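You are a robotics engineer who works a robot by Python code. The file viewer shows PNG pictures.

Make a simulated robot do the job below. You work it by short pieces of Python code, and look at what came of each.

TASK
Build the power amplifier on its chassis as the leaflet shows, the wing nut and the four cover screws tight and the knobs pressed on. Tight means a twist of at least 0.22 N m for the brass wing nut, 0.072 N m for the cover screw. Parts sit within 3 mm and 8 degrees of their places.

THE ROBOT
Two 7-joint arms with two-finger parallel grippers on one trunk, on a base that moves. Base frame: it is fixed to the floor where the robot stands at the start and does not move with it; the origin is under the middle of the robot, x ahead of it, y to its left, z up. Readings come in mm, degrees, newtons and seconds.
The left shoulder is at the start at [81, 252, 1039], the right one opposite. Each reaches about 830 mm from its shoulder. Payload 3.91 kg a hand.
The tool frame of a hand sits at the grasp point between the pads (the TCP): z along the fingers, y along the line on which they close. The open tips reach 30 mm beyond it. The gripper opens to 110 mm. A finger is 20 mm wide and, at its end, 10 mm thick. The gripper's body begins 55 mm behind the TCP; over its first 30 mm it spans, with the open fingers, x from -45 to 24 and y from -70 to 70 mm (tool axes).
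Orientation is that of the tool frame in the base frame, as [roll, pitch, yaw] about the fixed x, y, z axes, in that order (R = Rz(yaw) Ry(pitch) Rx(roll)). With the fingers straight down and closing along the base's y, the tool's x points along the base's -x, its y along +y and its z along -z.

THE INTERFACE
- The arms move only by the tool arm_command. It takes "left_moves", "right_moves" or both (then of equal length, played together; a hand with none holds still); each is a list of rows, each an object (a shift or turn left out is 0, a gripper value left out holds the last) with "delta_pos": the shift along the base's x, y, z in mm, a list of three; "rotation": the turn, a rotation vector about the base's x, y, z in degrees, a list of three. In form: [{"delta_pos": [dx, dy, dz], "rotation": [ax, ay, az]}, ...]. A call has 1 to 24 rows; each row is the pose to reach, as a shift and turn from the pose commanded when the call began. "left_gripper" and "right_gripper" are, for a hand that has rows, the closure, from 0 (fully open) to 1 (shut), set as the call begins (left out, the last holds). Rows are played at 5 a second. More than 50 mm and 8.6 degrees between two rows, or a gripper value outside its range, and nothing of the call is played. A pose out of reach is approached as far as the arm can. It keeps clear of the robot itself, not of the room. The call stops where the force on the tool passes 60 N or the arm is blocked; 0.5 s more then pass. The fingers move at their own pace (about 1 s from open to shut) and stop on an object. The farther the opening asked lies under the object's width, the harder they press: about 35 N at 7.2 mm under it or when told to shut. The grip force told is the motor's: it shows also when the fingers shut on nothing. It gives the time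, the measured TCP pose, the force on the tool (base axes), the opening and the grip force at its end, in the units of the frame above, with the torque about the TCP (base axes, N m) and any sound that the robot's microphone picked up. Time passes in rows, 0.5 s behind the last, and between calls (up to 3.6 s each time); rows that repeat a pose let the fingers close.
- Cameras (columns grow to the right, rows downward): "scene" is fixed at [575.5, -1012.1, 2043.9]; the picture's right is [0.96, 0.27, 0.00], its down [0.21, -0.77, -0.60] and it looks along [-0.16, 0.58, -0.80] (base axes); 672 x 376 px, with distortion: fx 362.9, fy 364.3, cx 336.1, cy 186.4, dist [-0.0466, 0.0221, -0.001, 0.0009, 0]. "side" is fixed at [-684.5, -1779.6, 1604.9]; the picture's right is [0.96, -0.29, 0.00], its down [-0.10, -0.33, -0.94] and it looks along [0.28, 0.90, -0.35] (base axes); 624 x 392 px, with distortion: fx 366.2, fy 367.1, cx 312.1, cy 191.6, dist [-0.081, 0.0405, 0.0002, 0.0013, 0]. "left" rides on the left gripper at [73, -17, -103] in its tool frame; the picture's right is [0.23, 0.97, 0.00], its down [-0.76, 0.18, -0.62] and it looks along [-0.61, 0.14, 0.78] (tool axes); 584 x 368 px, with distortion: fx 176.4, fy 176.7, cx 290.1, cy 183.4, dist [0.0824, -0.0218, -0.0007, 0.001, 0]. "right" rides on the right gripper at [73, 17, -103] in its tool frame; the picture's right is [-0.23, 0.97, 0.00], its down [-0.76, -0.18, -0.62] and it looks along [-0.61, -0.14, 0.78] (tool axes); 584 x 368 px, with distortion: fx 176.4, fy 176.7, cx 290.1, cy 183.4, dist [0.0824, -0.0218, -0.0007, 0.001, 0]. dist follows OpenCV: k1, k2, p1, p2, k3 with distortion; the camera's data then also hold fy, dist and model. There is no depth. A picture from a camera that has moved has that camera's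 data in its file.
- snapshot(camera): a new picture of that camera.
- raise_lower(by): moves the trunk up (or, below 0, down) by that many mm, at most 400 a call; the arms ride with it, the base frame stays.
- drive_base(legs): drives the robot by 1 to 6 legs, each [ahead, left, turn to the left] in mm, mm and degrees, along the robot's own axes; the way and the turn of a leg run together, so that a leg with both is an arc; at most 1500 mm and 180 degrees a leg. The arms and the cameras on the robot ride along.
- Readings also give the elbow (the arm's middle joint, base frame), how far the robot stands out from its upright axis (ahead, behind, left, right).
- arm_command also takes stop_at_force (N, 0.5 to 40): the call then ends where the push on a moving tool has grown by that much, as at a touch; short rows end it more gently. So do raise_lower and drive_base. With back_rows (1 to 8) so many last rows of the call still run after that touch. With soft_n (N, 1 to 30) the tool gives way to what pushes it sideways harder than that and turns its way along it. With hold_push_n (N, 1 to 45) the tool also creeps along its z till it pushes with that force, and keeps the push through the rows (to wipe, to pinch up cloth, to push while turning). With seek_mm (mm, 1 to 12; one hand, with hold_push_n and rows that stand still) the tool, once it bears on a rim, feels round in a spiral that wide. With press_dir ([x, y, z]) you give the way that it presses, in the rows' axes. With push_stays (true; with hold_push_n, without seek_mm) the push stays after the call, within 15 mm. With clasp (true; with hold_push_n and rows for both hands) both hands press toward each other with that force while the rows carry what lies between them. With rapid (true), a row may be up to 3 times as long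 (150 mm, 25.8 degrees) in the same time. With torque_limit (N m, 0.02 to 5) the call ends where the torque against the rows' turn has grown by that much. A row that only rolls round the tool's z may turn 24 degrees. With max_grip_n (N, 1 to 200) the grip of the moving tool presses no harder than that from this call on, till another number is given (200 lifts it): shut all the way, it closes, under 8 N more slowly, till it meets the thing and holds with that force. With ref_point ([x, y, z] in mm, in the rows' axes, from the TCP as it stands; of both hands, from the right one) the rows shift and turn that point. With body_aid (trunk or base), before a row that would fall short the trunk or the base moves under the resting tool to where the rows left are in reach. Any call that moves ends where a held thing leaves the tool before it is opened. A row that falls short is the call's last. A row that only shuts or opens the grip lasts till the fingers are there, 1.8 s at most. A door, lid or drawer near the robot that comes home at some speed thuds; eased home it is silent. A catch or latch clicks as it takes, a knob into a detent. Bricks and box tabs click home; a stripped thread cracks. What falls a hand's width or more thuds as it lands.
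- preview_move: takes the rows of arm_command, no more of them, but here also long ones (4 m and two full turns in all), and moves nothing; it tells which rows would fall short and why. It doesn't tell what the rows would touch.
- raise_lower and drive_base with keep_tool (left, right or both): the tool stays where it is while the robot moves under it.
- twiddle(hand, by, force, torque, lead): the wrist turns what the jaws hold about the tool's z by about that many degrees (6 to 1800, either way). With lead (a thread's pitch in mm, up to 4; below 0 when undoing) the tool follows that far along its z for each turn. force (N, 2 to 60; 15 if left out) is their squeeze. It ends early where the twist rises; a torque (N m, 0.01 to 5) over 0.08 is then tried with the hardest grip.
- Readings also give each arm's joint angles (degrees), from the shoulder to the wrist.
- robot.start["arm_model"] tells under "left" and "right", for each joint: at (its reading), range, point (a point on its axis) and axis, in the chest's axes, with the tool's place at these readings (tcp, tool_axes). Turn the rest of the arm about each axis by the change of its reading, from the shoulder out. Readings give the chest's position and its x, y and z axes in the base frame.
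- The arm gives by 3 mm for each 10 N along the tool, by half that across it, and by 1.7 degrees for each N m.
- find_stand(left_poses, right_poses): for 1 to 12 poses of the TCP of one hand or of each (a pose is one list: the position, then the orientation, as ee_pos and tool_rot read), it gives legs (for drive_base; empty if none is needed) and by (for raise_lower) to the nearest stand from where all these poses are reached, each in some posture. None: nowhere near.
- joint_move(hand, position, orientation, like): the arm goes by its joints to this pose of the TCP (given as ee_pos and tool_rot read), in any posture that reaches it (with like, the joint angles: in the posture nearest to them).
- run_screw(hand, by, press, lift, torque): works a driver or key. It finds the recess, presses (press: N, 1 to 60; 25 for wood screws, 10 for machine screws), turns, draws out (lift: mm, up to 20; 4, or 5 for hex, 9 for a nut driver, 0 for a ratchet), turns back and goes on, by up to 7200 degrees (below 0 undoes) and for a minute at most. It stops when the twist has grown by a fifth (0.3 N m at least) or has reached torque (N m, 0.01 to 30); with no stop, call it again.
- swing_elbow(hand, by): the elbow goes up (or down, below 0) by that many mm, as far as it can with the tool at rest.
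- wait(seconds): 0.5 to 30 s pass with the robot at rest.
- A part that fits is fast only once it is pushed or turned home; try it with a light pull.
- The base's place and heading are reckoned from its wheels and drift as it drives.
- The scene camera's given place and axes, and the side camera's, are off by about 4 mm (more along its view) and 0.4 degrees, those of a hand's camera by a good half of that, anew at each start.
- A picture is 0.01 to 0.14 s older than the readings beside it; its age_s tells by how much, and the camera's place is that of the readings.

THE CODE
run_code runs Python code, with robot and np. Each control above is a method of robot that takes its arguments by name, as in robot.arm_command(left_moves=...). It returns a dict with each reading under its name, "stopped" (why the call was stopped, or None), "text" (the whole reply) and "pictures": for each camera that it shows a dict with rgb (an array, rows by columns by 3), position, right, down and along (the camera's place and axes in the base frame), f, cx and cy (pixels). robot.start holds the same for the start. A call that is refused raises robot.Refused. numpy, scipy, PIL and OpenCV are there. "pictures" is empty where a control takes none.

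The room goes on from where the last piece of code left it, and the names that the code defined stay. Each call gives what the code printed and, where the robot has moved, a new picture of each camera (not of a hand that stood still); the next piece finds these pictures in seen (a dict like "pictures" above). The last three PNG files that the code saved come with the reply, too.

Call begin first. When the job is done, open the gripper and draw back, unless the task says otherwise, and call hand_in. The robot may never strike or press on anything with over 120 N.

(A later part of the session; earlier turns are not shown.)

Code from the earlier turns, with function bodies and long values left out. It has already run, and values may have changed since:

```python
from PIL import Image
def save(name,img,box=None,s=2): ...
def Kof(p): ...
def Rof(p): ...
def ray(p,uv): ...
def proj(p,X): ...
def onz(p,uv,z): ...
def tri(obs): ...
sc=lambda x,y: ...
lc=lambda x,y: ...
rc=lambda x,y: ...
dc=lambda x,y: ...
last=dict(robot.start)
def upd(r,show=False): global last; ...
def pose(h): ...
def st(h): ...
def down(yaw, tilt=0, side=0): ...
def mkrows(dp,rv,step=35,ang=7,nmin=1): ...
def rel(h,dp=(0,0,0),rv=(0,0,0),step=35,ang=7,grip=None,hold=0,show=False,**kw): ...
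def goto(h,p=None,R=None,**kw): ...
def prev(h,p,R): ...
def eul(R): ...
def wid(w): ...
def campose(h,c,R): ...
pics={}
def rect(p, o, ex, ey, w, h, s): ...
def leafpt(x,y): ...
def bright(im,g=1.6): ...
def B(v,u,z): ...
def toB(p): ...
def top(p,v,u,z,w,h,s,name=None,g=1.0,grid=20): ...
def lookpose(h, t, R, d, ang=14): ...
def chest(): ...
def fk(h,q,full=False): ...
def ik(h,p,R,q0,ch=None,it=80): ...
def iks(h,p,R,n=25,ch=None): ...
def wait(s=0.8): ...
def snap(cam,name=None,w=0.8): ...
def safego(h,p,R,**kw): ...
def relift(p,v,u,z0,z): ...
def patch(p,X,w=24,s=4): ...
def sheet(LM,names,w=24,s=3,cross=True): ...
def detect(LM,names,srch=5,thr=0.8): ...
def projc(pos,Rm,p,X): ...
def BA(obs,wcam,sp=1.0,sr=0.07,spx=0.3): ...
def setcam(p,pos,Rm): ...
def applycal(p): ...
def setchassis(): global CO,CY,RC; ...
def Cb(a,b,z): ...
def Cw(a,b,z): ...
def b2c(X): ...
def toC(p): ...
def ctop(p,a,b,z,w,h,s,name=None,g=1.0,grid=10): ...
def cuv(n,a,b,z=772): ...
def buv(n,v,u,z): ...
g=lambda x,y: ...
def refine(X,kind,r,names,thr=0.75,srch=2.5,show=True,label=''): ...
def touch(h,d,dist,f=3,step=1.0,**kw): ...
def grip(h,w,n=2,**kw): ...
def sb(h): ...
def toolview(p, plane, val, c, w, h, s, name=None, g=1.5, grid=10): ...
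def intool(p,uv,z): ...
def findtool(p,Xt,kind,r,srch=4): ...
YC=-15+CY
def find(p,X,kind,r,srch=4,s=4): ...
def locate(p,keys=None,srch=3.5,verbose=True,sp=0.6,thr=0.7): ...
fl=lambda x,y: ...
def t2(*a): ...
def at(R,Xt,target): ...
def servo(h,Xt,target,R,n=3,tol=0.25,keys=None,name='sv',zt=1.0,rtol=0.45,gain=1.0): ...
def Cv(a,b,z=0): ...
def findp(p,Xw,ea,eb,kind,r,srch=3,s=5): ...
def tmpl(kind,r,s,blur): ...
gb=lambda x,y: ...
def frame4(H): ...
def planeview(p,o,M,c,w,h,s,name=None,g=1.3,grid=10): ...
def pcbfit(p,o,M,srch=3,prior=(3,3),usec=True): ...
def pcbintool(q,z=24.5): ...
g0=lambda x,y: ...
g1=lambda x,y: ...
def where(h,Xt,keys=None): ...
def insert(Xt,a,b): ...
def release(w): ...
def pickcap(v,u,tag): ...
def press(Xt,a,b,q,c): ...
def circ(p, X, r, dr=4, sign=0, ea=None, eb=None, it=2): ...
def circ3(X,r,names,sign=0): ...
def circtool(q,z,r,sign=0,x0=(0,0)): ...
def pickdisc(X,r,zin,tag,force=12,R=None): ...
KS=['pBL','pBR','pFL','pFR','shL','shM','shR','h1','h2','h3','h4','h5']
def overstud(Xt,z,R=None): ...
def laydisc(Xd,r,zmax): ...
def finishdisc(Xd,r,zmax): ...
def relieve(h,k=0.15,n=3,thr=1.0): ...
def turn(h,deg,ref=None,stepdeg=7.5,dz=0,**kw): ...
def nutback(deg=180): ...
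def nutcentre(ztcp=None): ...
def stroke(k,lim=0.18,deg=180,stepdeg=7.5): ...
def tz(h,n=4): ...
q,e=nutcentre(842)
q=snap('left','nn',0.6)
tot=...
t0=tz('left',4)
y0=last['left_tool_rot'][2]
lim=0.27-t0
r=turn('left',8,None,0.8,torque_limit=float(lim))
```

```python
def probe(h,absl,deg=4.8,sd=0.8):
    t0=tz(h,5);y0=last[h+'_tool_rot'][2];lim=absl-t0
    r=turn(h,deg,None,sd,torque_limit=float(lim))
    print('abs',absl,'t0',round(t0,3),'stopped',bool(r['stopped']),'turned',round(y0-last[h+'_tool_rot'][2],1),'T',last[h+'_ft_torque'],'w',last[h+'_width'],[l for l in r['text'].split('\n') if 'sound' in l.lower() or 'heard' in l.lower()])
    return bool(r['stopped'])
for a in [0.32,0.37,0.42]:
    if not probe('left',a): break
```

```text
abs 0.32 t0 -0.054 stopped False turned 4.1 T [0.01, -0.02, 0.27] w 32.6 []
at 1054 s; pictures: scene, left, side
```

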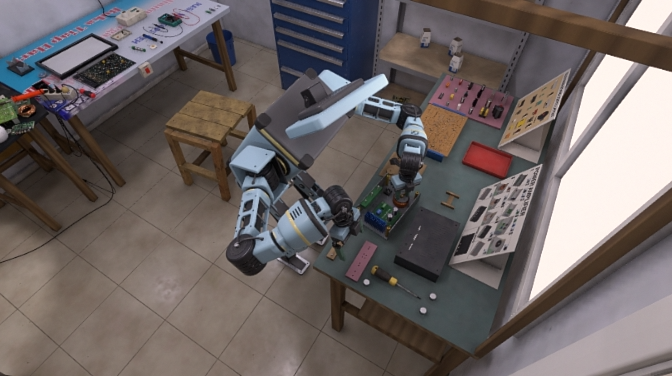

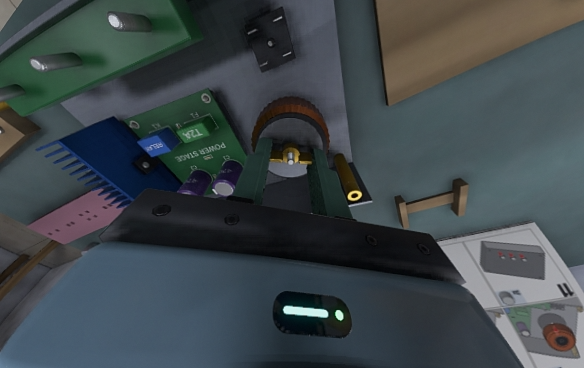

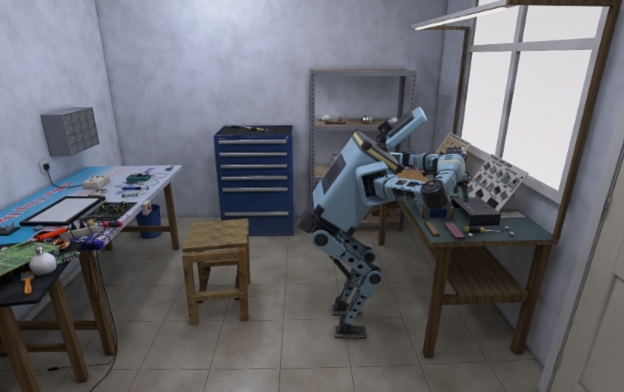

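```python
print(tz('left',3))
for i in range(5):
    r=turn('left',5.6,None,0.7,dz=-5.6/360,torque_limit=0.3)
    ts=[last['left_ft_torque'][2]]+[ (wait(0.5),last['left_ft_torque'][2])[1] for i in range(3)]
    print(i,ts,'yaw',last['left_tool_rot'][2],'F',last['left_contact_force'],'w',last['left_width'],r['stopped'])
    if np.mean(ts)>0.315 or r['stopped']: break
q=snap('left','nn',0.6);locate(q,KS);print(toC(q['pt']))
save('a.png',q['rgb'],(200,90,400,230),5)
```

```text
0.2733333333333334
0 [0.19, 0.19, 0.1, 0.14] yaw 119.3 F [1.0, -1.0, 3.0] w 32.0 None
1 [0.06, -0.03, -0.01, 0.01] yaw 113.1 F [-2.1, -0.7, 3.1] w 31.4 None
2 [-0.09, -0.1, -0.06, -0.06] yaw 107.7 F [-2.0, 0.2, 0.2] w 30.1 None
3 [-0.22, -0.2, -0.24, -0.23] yaw 101.5 F [-4.2, -5.6, -0.1] w 18.4 None
4 [-0.12, -0.05, -0.07, -0.04] yaw 96.4 F [-1.3, -3.3, 2.2] w 13.1 None
located ['pBL', 'shL', 'shM'] [-0.55 -1.9   0.53] res px 0.4
[ 26.44  64.1  840.51]
at 1074 s; pictures: scene, left, side, a.png
```

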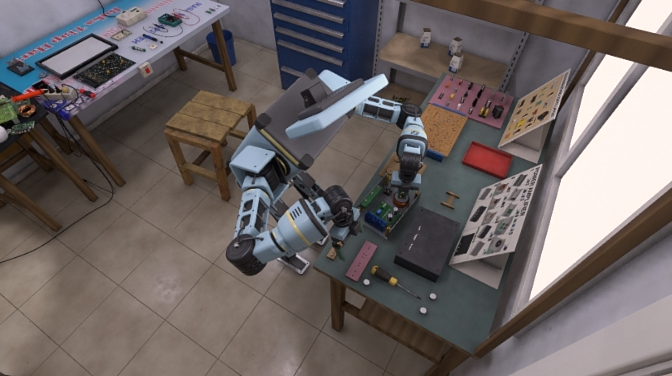

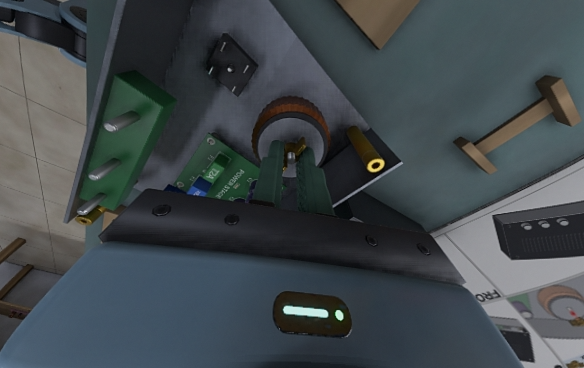

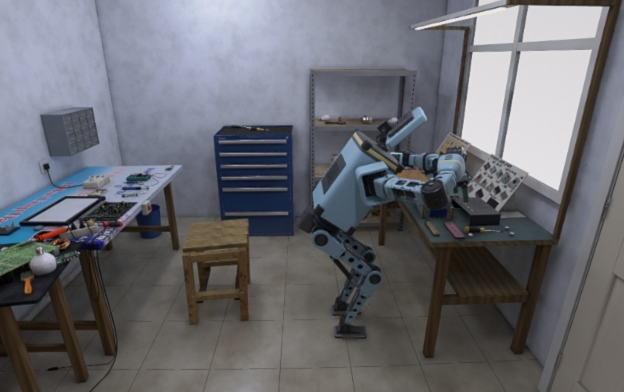

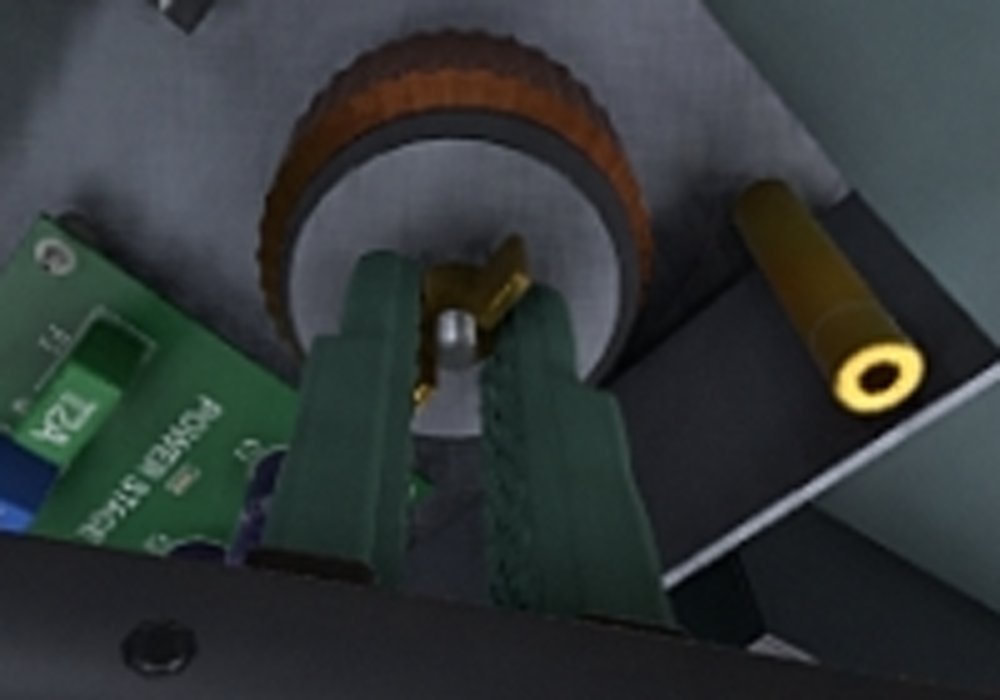

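```python
relieve('left');st('left')
q=snap('left','nn',0.6);locate(q,KS);print(toC(q['pt']))
toolview(q,'z',20,(0,0),60,60,12,'a.png',1.0,10)
```

```text
left pos [612.5 -77.5 839.8] rot [179.9   0.2  96.4] F [0.  0.3 3.1] T [0.0, -0.03, -0.04] w 13.0 g 34.5 q [ 114   24  -76   99   82 -100    4]
located ['pBL', 'shL', 'shM'] [-0.54 -1.9   0.53] res px 0.38
[ 26.43  64.1  840.54]
at 1079 s; pictures: scene, side, a.png
```

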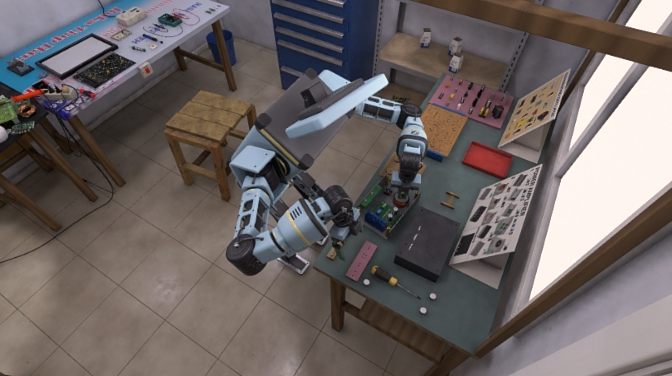

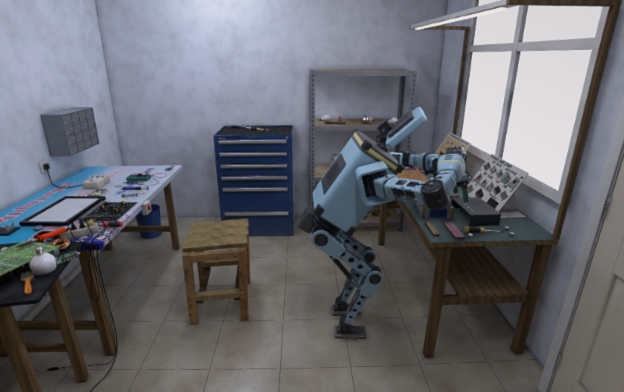

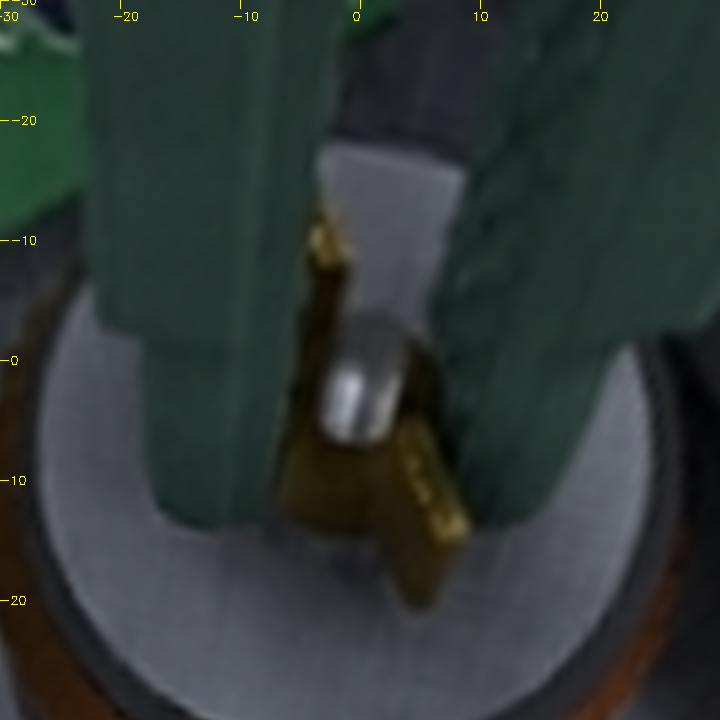

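```python
rel('left',[0,0,0.7]);st('left')
ims=[]
for i in range(6):
    r=turn('left',9.6,None,0.8,dz=-9.6/360,torque_limit=0.5)
    ts=[last['left_ft_torque'][2]]+[ (wait(0.5),last['left_ft_torque'][2])[1] for i in range(2)]
    print(i,ts,'yaw',last['left_tool_rot'][2],'F',last['left_contact_force'],'w',last['left_width'],r['stopped'])
    q=snap('left','nn',0.5)
    ims.append(toolview(q,'z',20,(0,0),50,50,6,None,1.2,10))
    if np.mean(ts)>0.33 or r['stopped']: break
Image.fromarray(np.hstack(ims)).save('a.png')
```

```text
left pos [612.5 -77.5 839.8] rot [179.9   0.2  96.4] F [0.  0.3 0.2] T [-0.04, -0.05, -0.05] w 13.0 g 34.7 q [ 114   24  -76   99   82 -100    4]
0 [0.33, 0.15, 0.1] yaw 87.1 F [-0.8, -0.5, 0.5] w 13.1 None
1 [0.22, 0.11, 0.08] yaw 77.5 F [-3.0, -0.7, 0.7] w 13.0 None
2 [0.21, 0.15, 0.08] yaw 68.1 F [-4.1, 1.9, 0.2] w 14.0 None
3 [0.12, 0.08, 0.13] yaw 58.1 F [-5.6, 1.2, 0.5] w 13.6 None
4 [0.05, 0.06, 0.03] yaw 48.4 F [-6.2, 1.2, 0.4] w 13.5 None
5 [0.04, 0.02, 0.08] yaw 38.7 F [-5.9, 4.8, -0.5] w 12.8 None
at 1107 s; pictures: scene, left, side, a.png
```

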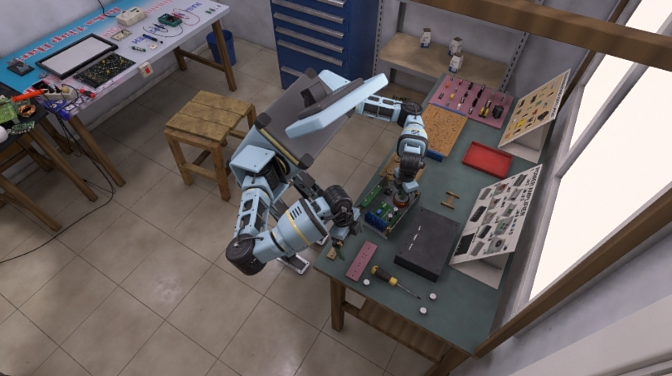

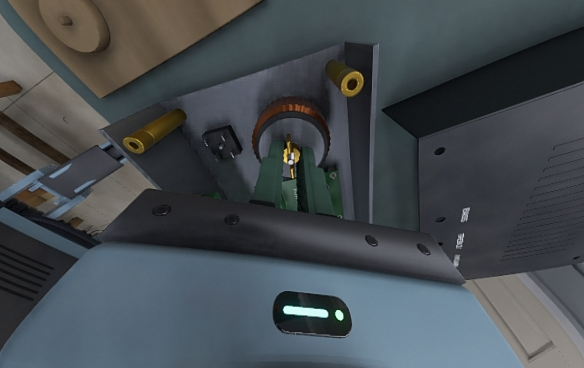

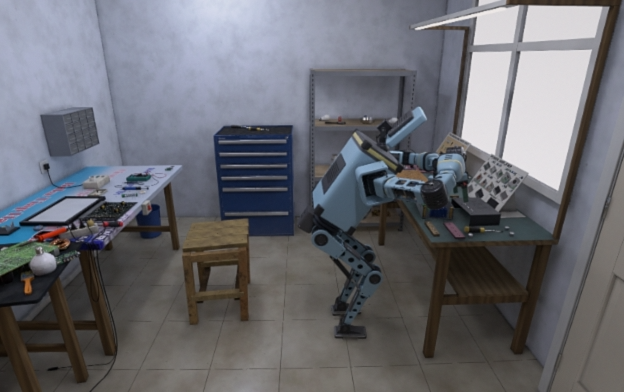

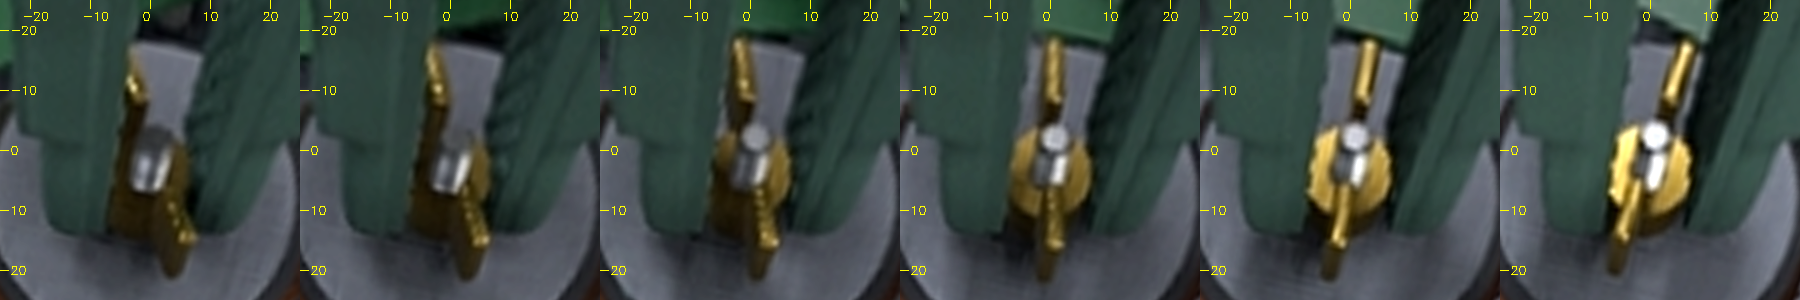

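```python
relieve('left');st('left')
ims=[]
for i in range(7):
    r=turn('left',7.2,None,0.8,dz=-7.2/360,torque_limit=0.5)
    ts=[last['left_ft_torque'][2]]+[ (wait(0.5),last['left_ft_torque'][2])[1] for i in range(2)]
    print(i,ts,'yaw',last['left_tool_rot'][2],'F',last['left_contact_force'],'w',last['left_width'],r['stopped'],[l for l in r['text'].split('\n') if 'sound' in l.lower() or 'heard' in l.lower()])
    q=snap('left','nn',0.5)
    ims.append(toolview(q,'z',20,(0,0),50,50,5,None,1.2,10))
    if np.mean(ts)>0.33 or r['stopped']: break
    if np.hypot(*last['left_contact_force'][:2])>4: relieve('left',n=2,thr=2)
Image.fromarray(np.hstack(ims)).save('a.png')
```

```text
left pos [609.2 -76.1 840. ] rot [179.7   0.2  38.8] F [ 0.  -0.7  0.5] T [0.0, 0.07, -0.06] w 12.8 g 34.9 q [115  25 -79 100  83 -98 -53]
0 [0.33, 0.15, 0.13] yaw 31.9 F [0.3, 0.2, 0.5] w 12.8 None []
1 [0.28, 0.15, 0.14] yaw 24.7 F [-0.5, 0.5, 0.4] w 12.9 None []
2 [0.46, 0.39, 0.35] yaw 18.0 F [0.8, 0.0, 0.6] w 13.0 None []
at 1125 s; pictures: scene, left, side, a.png
```

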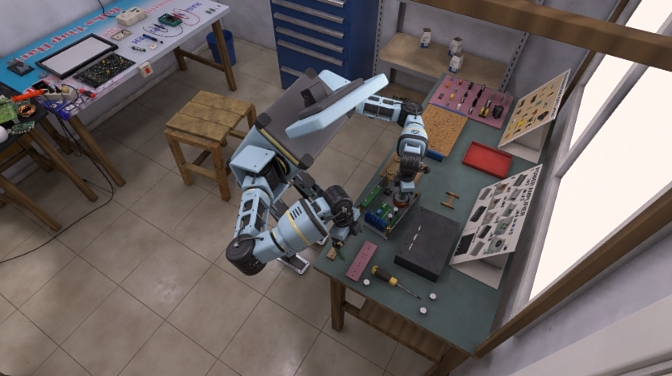

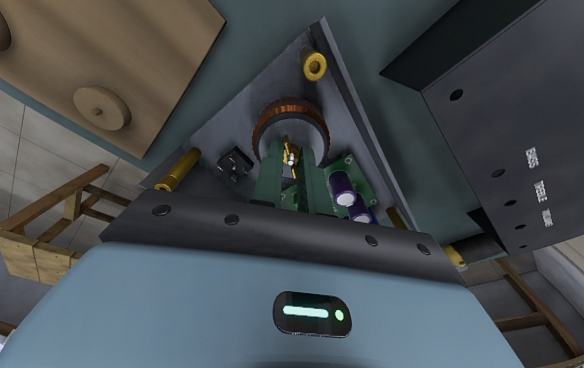

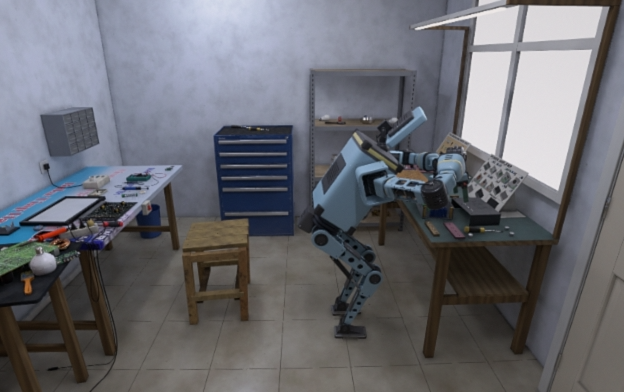

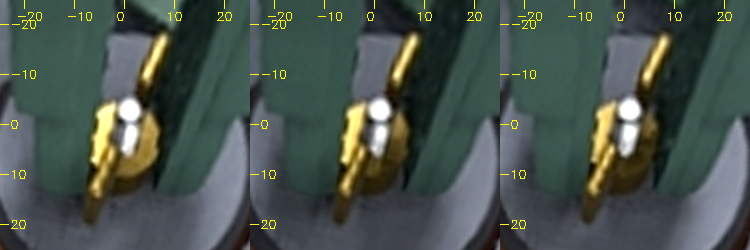

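```python
print(tz('left',2))
grip('left',40,4);st('left')
rel('left',[0,0,70])
q=snap('left','nn',0.6);locate(q,KS);print(toC(q['pt']))
save('a.png',q['rgb'],(200,60,400,200),5)
st('left')
```

```text
0.35
left pos [611.  -76.7 841.5] rot [-179.8    0.3   17.4] F [-0.9  0.5  0.7] T [-0.01, 0.01, -0.01] w 40.6 g 0.0 q [116  25 -79  99  84 -98 -74]
located ['pBL', 'pBR', 'pFL', 'h1', 'h2', 'h3', 'h4', 'h5'] [ 0.19 -0.39 -0.09] res px 0.42
[ 25.06  64.77 910.6 ]
left pos [610.5 -78.3 910.6] rot [-179.9    0.2   17.4] F [ 0.1  0.8 -0.1] T [-0.01, 0.03, 0.04] w 40.6 g 0.1 q [ 125   24  -79   98   93 -101  -74]
at 1129 s; pictures: scene, left, side, a.png
```

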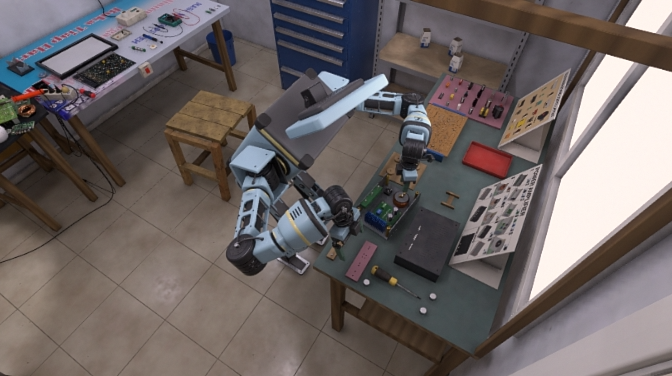

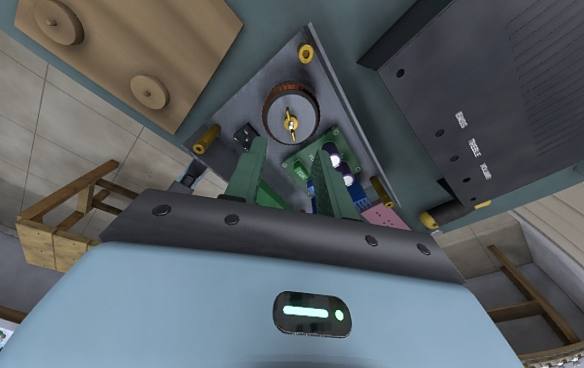

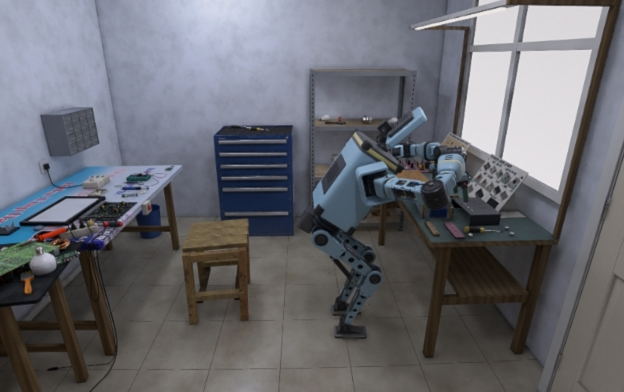

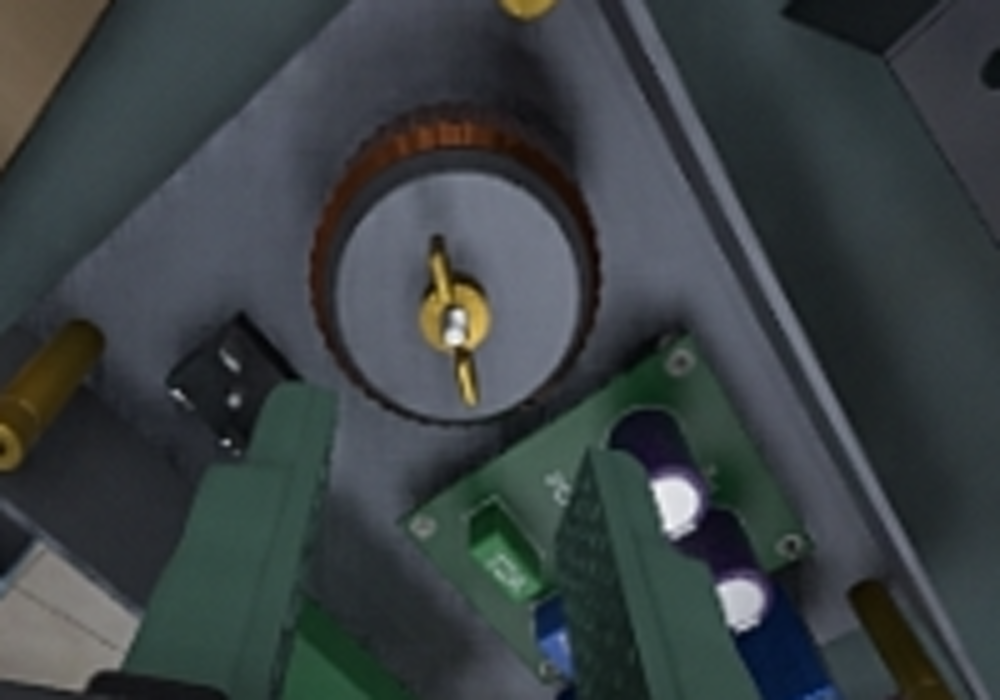

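```python
R=down(-15)
goto('left',B(640,100,960),down(-100),grip=wid(100))
p=lookpose('left',Cw(0,0,790),R,260,ang=20)
print(toB(p))
safego('left',p,R)
q=snap('left','ov1');locate(q,KS)
ctop(q,0,0,775,280,220,4,'a.png',1.3,20)
for i,n in enumerate(['leaf3','leaf5']):
    save('bc'[i]+'.png',pics[n]['rgb'],None,2)
```

```text
[559.76  38.6  931.32]
located ['pBR', 'pFL', 'shL', 'shM', 'shR'] [-1.01 -1.13  0.11] res px 0.37
at 1135 s; pictures: scene, left, side, a.png, b.png, c.png
```

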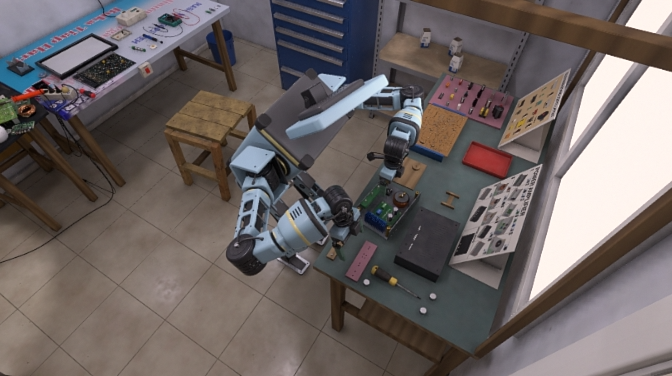

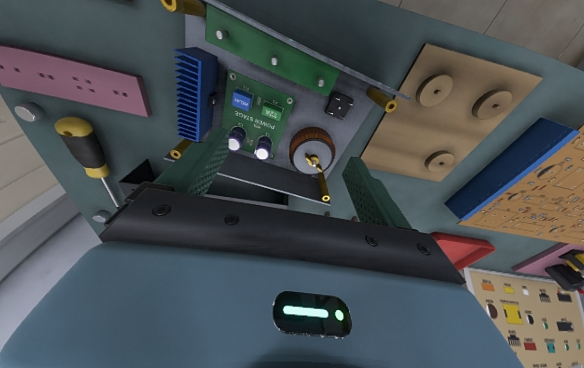

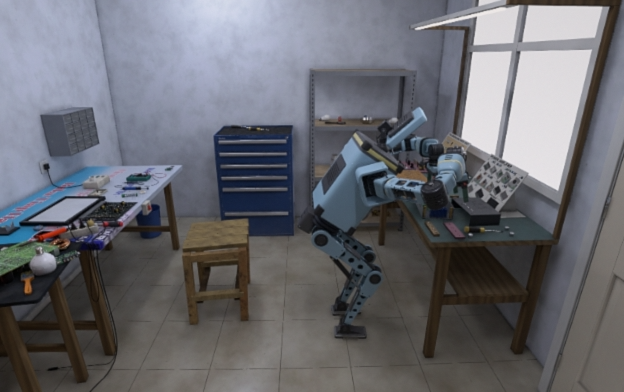

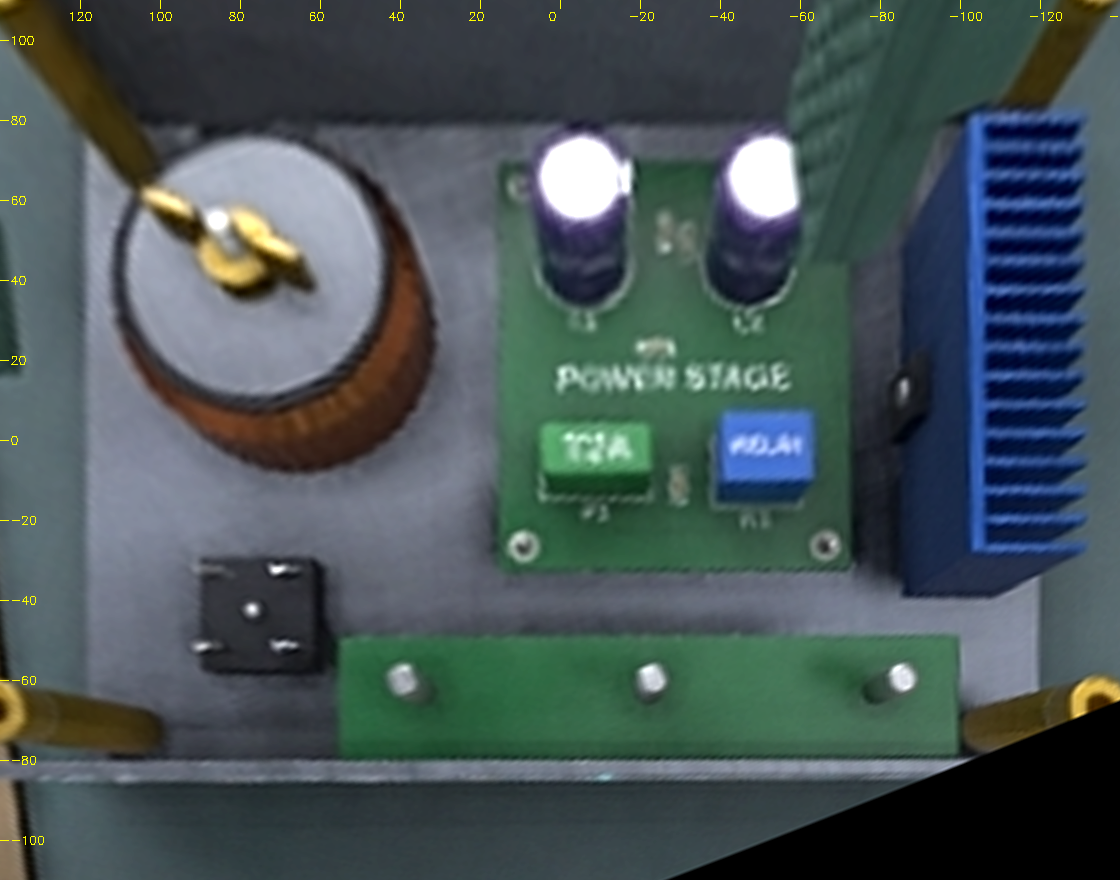

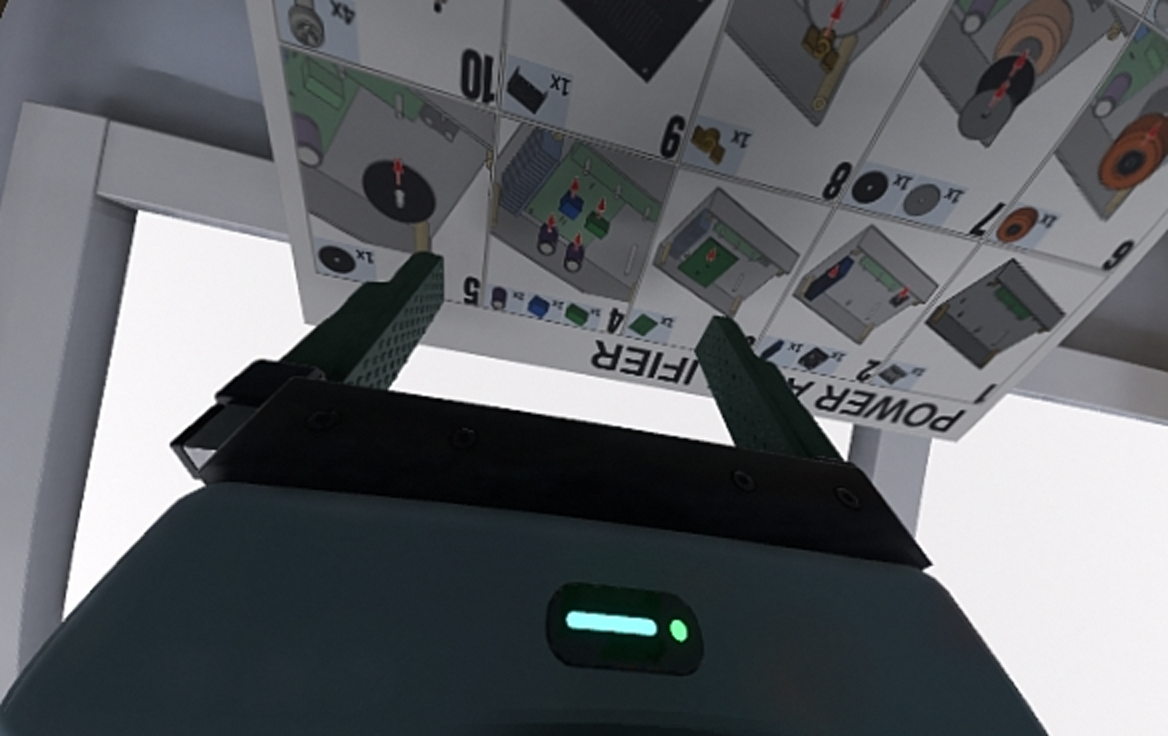

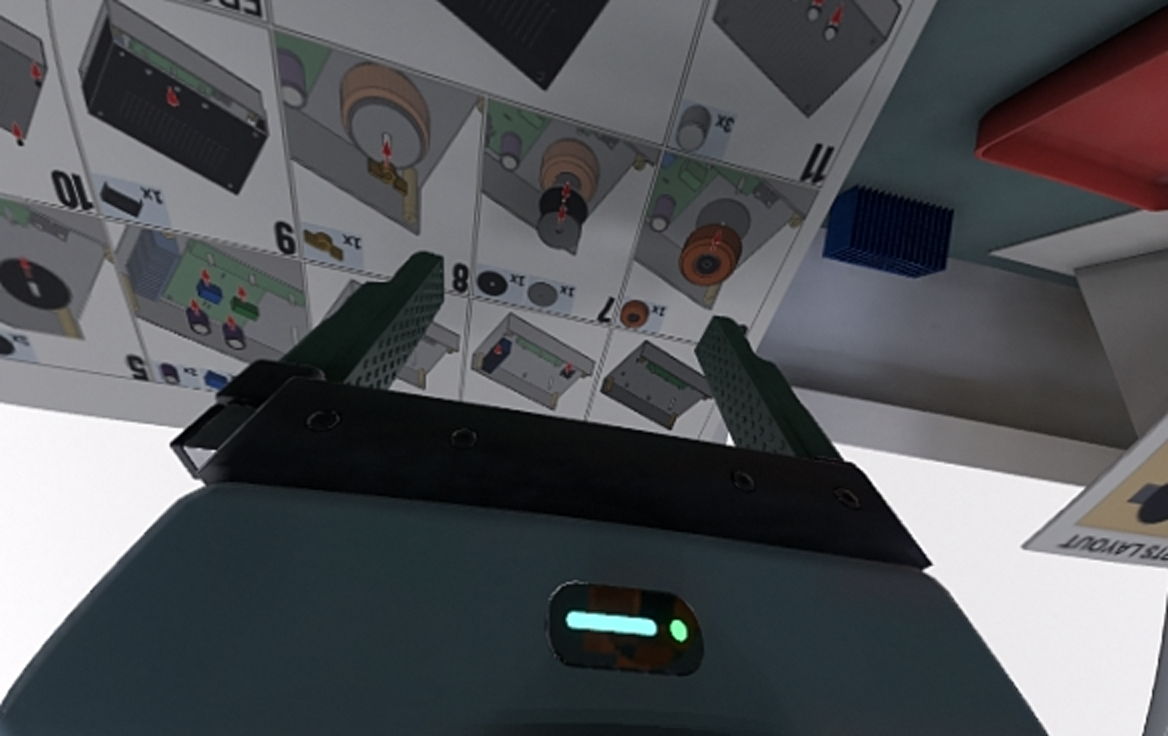

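```python
for h,p,R in [('left',B(785,72,828),down(-104)),('left',B(785,72,930),down(-104)),('left',Cw(0,131.5,930),down(YC-90)),('left',Cw(0,131.5,837),down(YC-90)),
              ('right',B(785,-192,828),down(76)),('right',B(785,-192,930),down(76)),('right',Cw(0,-131.5,930),down(YC+90)),('right',Cw(0,-131.5,837),down(YC+90))]:
    print(h,toB(p),prev(h,p,R)[:330].replace('\n',' | '))
```

```text
left [785.  72. 828.] every row is in reach
left [785.  72. 930.] every row is in reach
left [594.79 151.71 930.  ] every row is in reach
left [594.79 151.71 837.  ] every row is in reach
right [ 785. -192.  828.] every row is in reach
right [ 785. -192.  930.] every row is in reach
right [ 556.59 -108.51  930.  ] every row is in reach
right [ 556.59 -108.51  837.  ] every row is in reach
at 1135 s; pictures: scene, side
```

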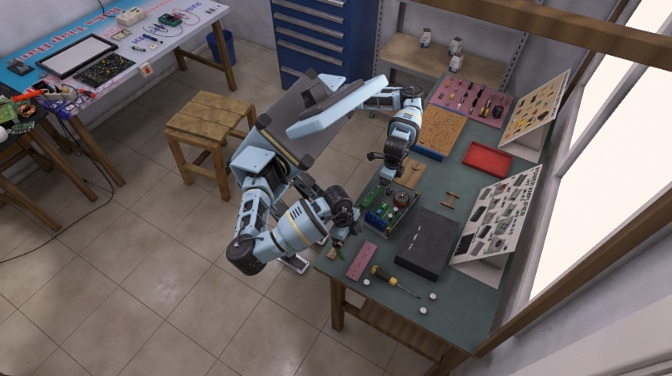

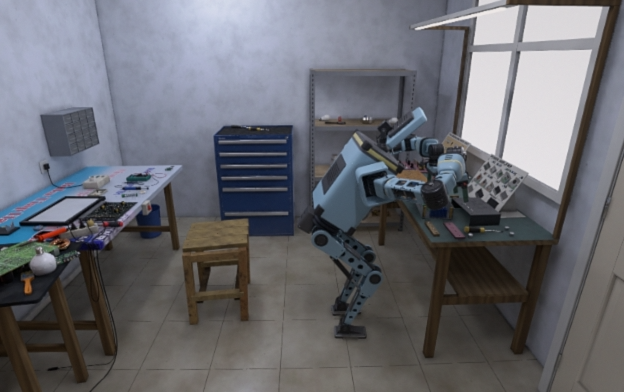

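```python
upd(robot.drive_base(legs=[[35,0,0]]));print(last['robot x, y, heading'])
safego('left',B(740,110,930),down(-104))
safego('right',B(740,-230,930),down(76),grip=wid(100))
st('left');st('right')
ql=snap('left','cv_l0');locate(ql,KS)
qr=snap('right','cv_r0');locate(qr,KS)
```

```text
[128.8, -32.9, -14.9]
left pos [744.3 -85.6 929. ] rot [-179.8   -0.1   76.3] F [-0.1 -0.4  0.4] T [0.01, -0.03, 0.0] w 99.3 g 0.0 q [131  20 -85  73  94 -99 -35]
right pos [ 655.1 -414.   929. ] rot [ 179.9    0.1 -104.1] F [ 0.7  0.  -0.7] T [-0.01, 0.01, 0.04] w 100.5 g 0.0 q [ 129   36  -82   80   92 -102  -46]
located ['pBL', 'pFL', 'h1'] [ 0.42 -0.75  0.04] res px 0.35
located ['pFR'] [-0.74 -0.11  0.76] res px 0.52
at 1144 s; pictures: scene, right, left, side
```

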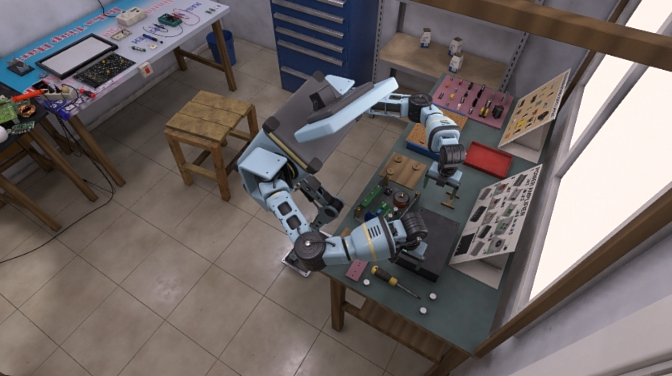

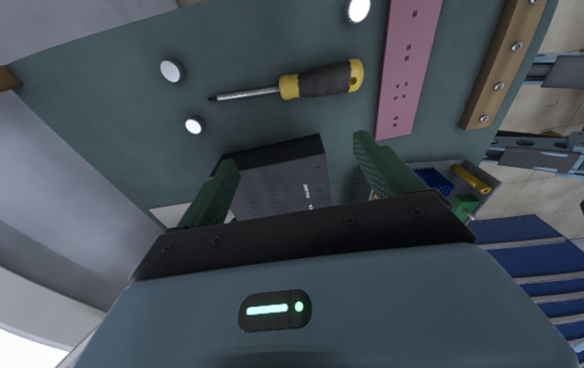

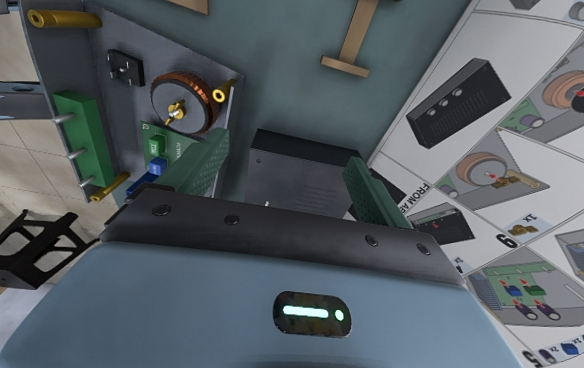

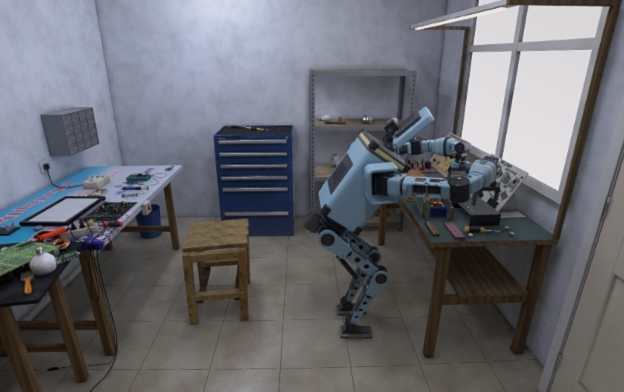

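```python
names=[]
for i,(v,u,z) in enumerate([(785,100,870),(785,40,870),(740,60,860)]):
    safego('left',B(v,u,z),down(-104),grip=wid(44))
    q=snap('left','cv_l%d'%(i+1));locate(q,KS);names.append('cv_l%d'%(i+1))
safego('left',B(785,100,870),down(-104))
for i,(v,u,z) in enumerate([(785,-160,870),(740,-180,860),(785,-220,870)]):
    safego('right',B(v,u,z),down(76),grip=wid(44))
    q=snap('right','cv_r%d'%(i+1));locate(q,KS);names.append('cv_r%d'%(i+1))
a=top(pics['cv_l2'],785,40,826.2,100,200,5,None,1.8,10)
b=top(pics['cv_r1'],785,-160,826.2,100,200,5,None,2.5,10)
Image.fromarray(np.hstack([a,b])).save('a.png')
```

```text
located ['pBL', 'h1'] [ 0.42 -1.55  0.3 ] res px 0.77
located ['h1'] [ 1.03 -1.13 -0.  ] res px 0.07
located ['pBL'] [-0.2  -1.95  0.26] res px 0.03
located ['pBR'] [-0.18 -1.09 -0.76] res px 0.07
no landmarks
no landmarks
at 1156 s; pictures: scene, right, left, side, a.png
```

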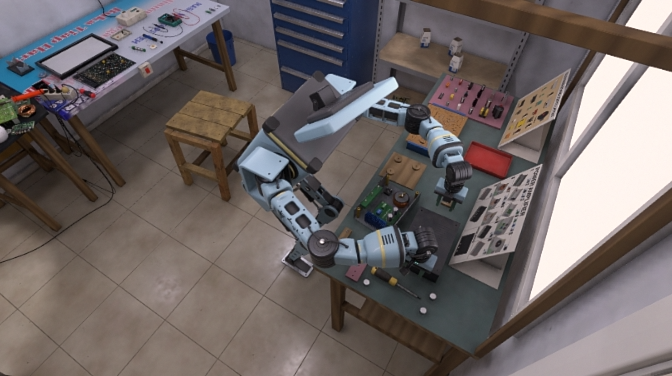

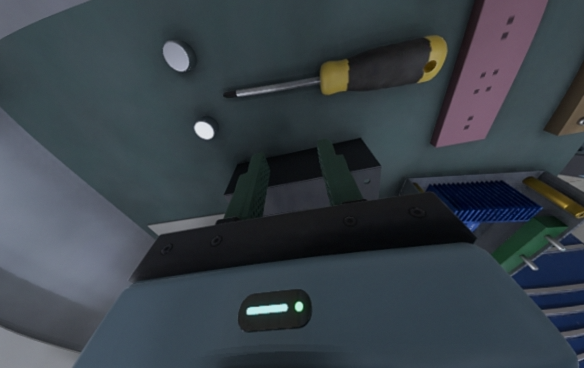

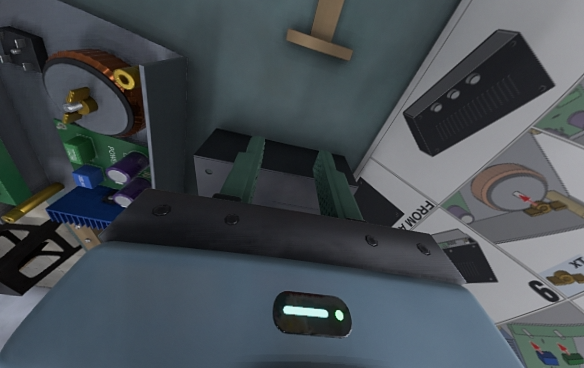

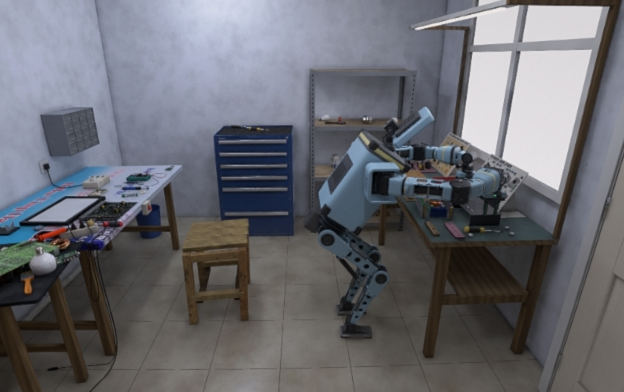

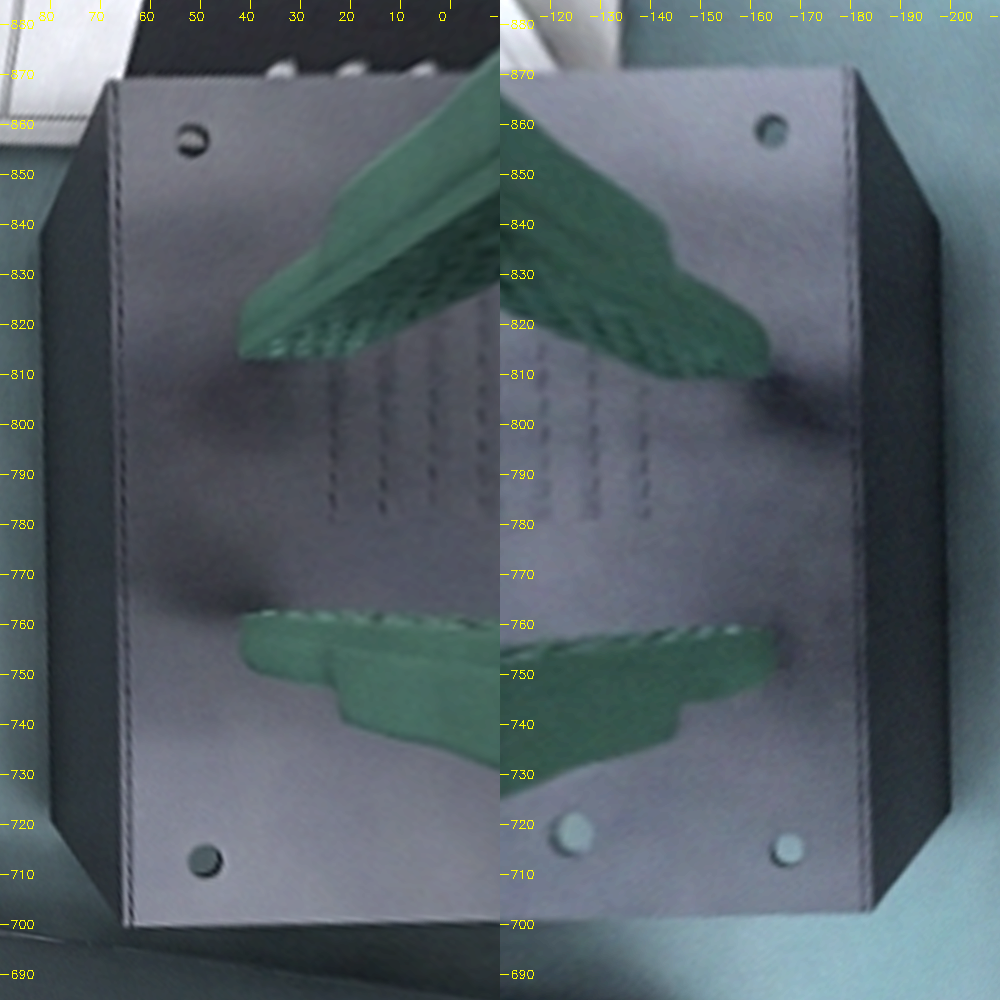

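```python
VO=np.array([786.0,-58.3]);VY=0.87
def Vw(a,b,z):
    c,s=np.cos(np.radians(VY)),np.sin(np.radians(VY))
    return B(VO[0]+a*c-b*s,VO[1]+a*s+b*c,z)
def toV(X):
    d=toB(X)-[VO[0],VO[1],0];c,s=np.cos(np.radians(VY)),np.sin(np.radians(VY))
    return np.array([d[0]*c+d[1]*s,-d[0]*s+d[1]*c,d[2]])
RL=down(-15+VY-90);RR=down(-15+VY+90)
off=B(0,1.3,0)
goto('left',Vw(0,140,870)+off,RL);goto('right',Vw(0,-140,870)+off,RR)
goto('left',Vw(0,140,829)+off,RL,step=12,stop_at_force=6);goto('right',Vw(0,-140,829)+off,RR,step=12,stop_at_force=6)
ql=snap('left','cv_l4');locate(ql,KS);qr=snap('right','cv_r4');locate(qr,KS)
print(toV(ql['pt']),toV(qr['pt']));st('left');st('right')
a=toolview(ql,'z',ql['pt'][2]-826.2,(0,-10),200,70,5,None,1.8,10)
b=toolview(qr,'z',qr['pt'][2]-826.2,(0,-10),200,70,5,None,2.5,10)
Image.fromarray(np.vstack([a,b])).save('a.png')
```

```text
located ['pBL', 'h1'] [ 0.52 -0.13  0.46] res px 0.49
no landmarks
[  1.68 138.68 829.77] [   0.9  -138.26  828.65]
left pos [ 779.1 -125.8  829.3] rot [-180.     0.1   75.6] F [0.  1.4 0.1] T [0.0, 0.0, 0.02] w 44.5 g 0.0 q [123  10 -88  56  88 -90 -43]
right pos [ 711.7 -394.1  828.3] rot [ 179.6    0.1 -103.7] F [ 0.3 -0.5  0.3] T [-0.03, 0.02, 0.05] w 43.9 g 0.0 q [122  26 -87  64  87 -91 -52]
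at 1163 s; pictures: scene, right, left, side, a.png
```

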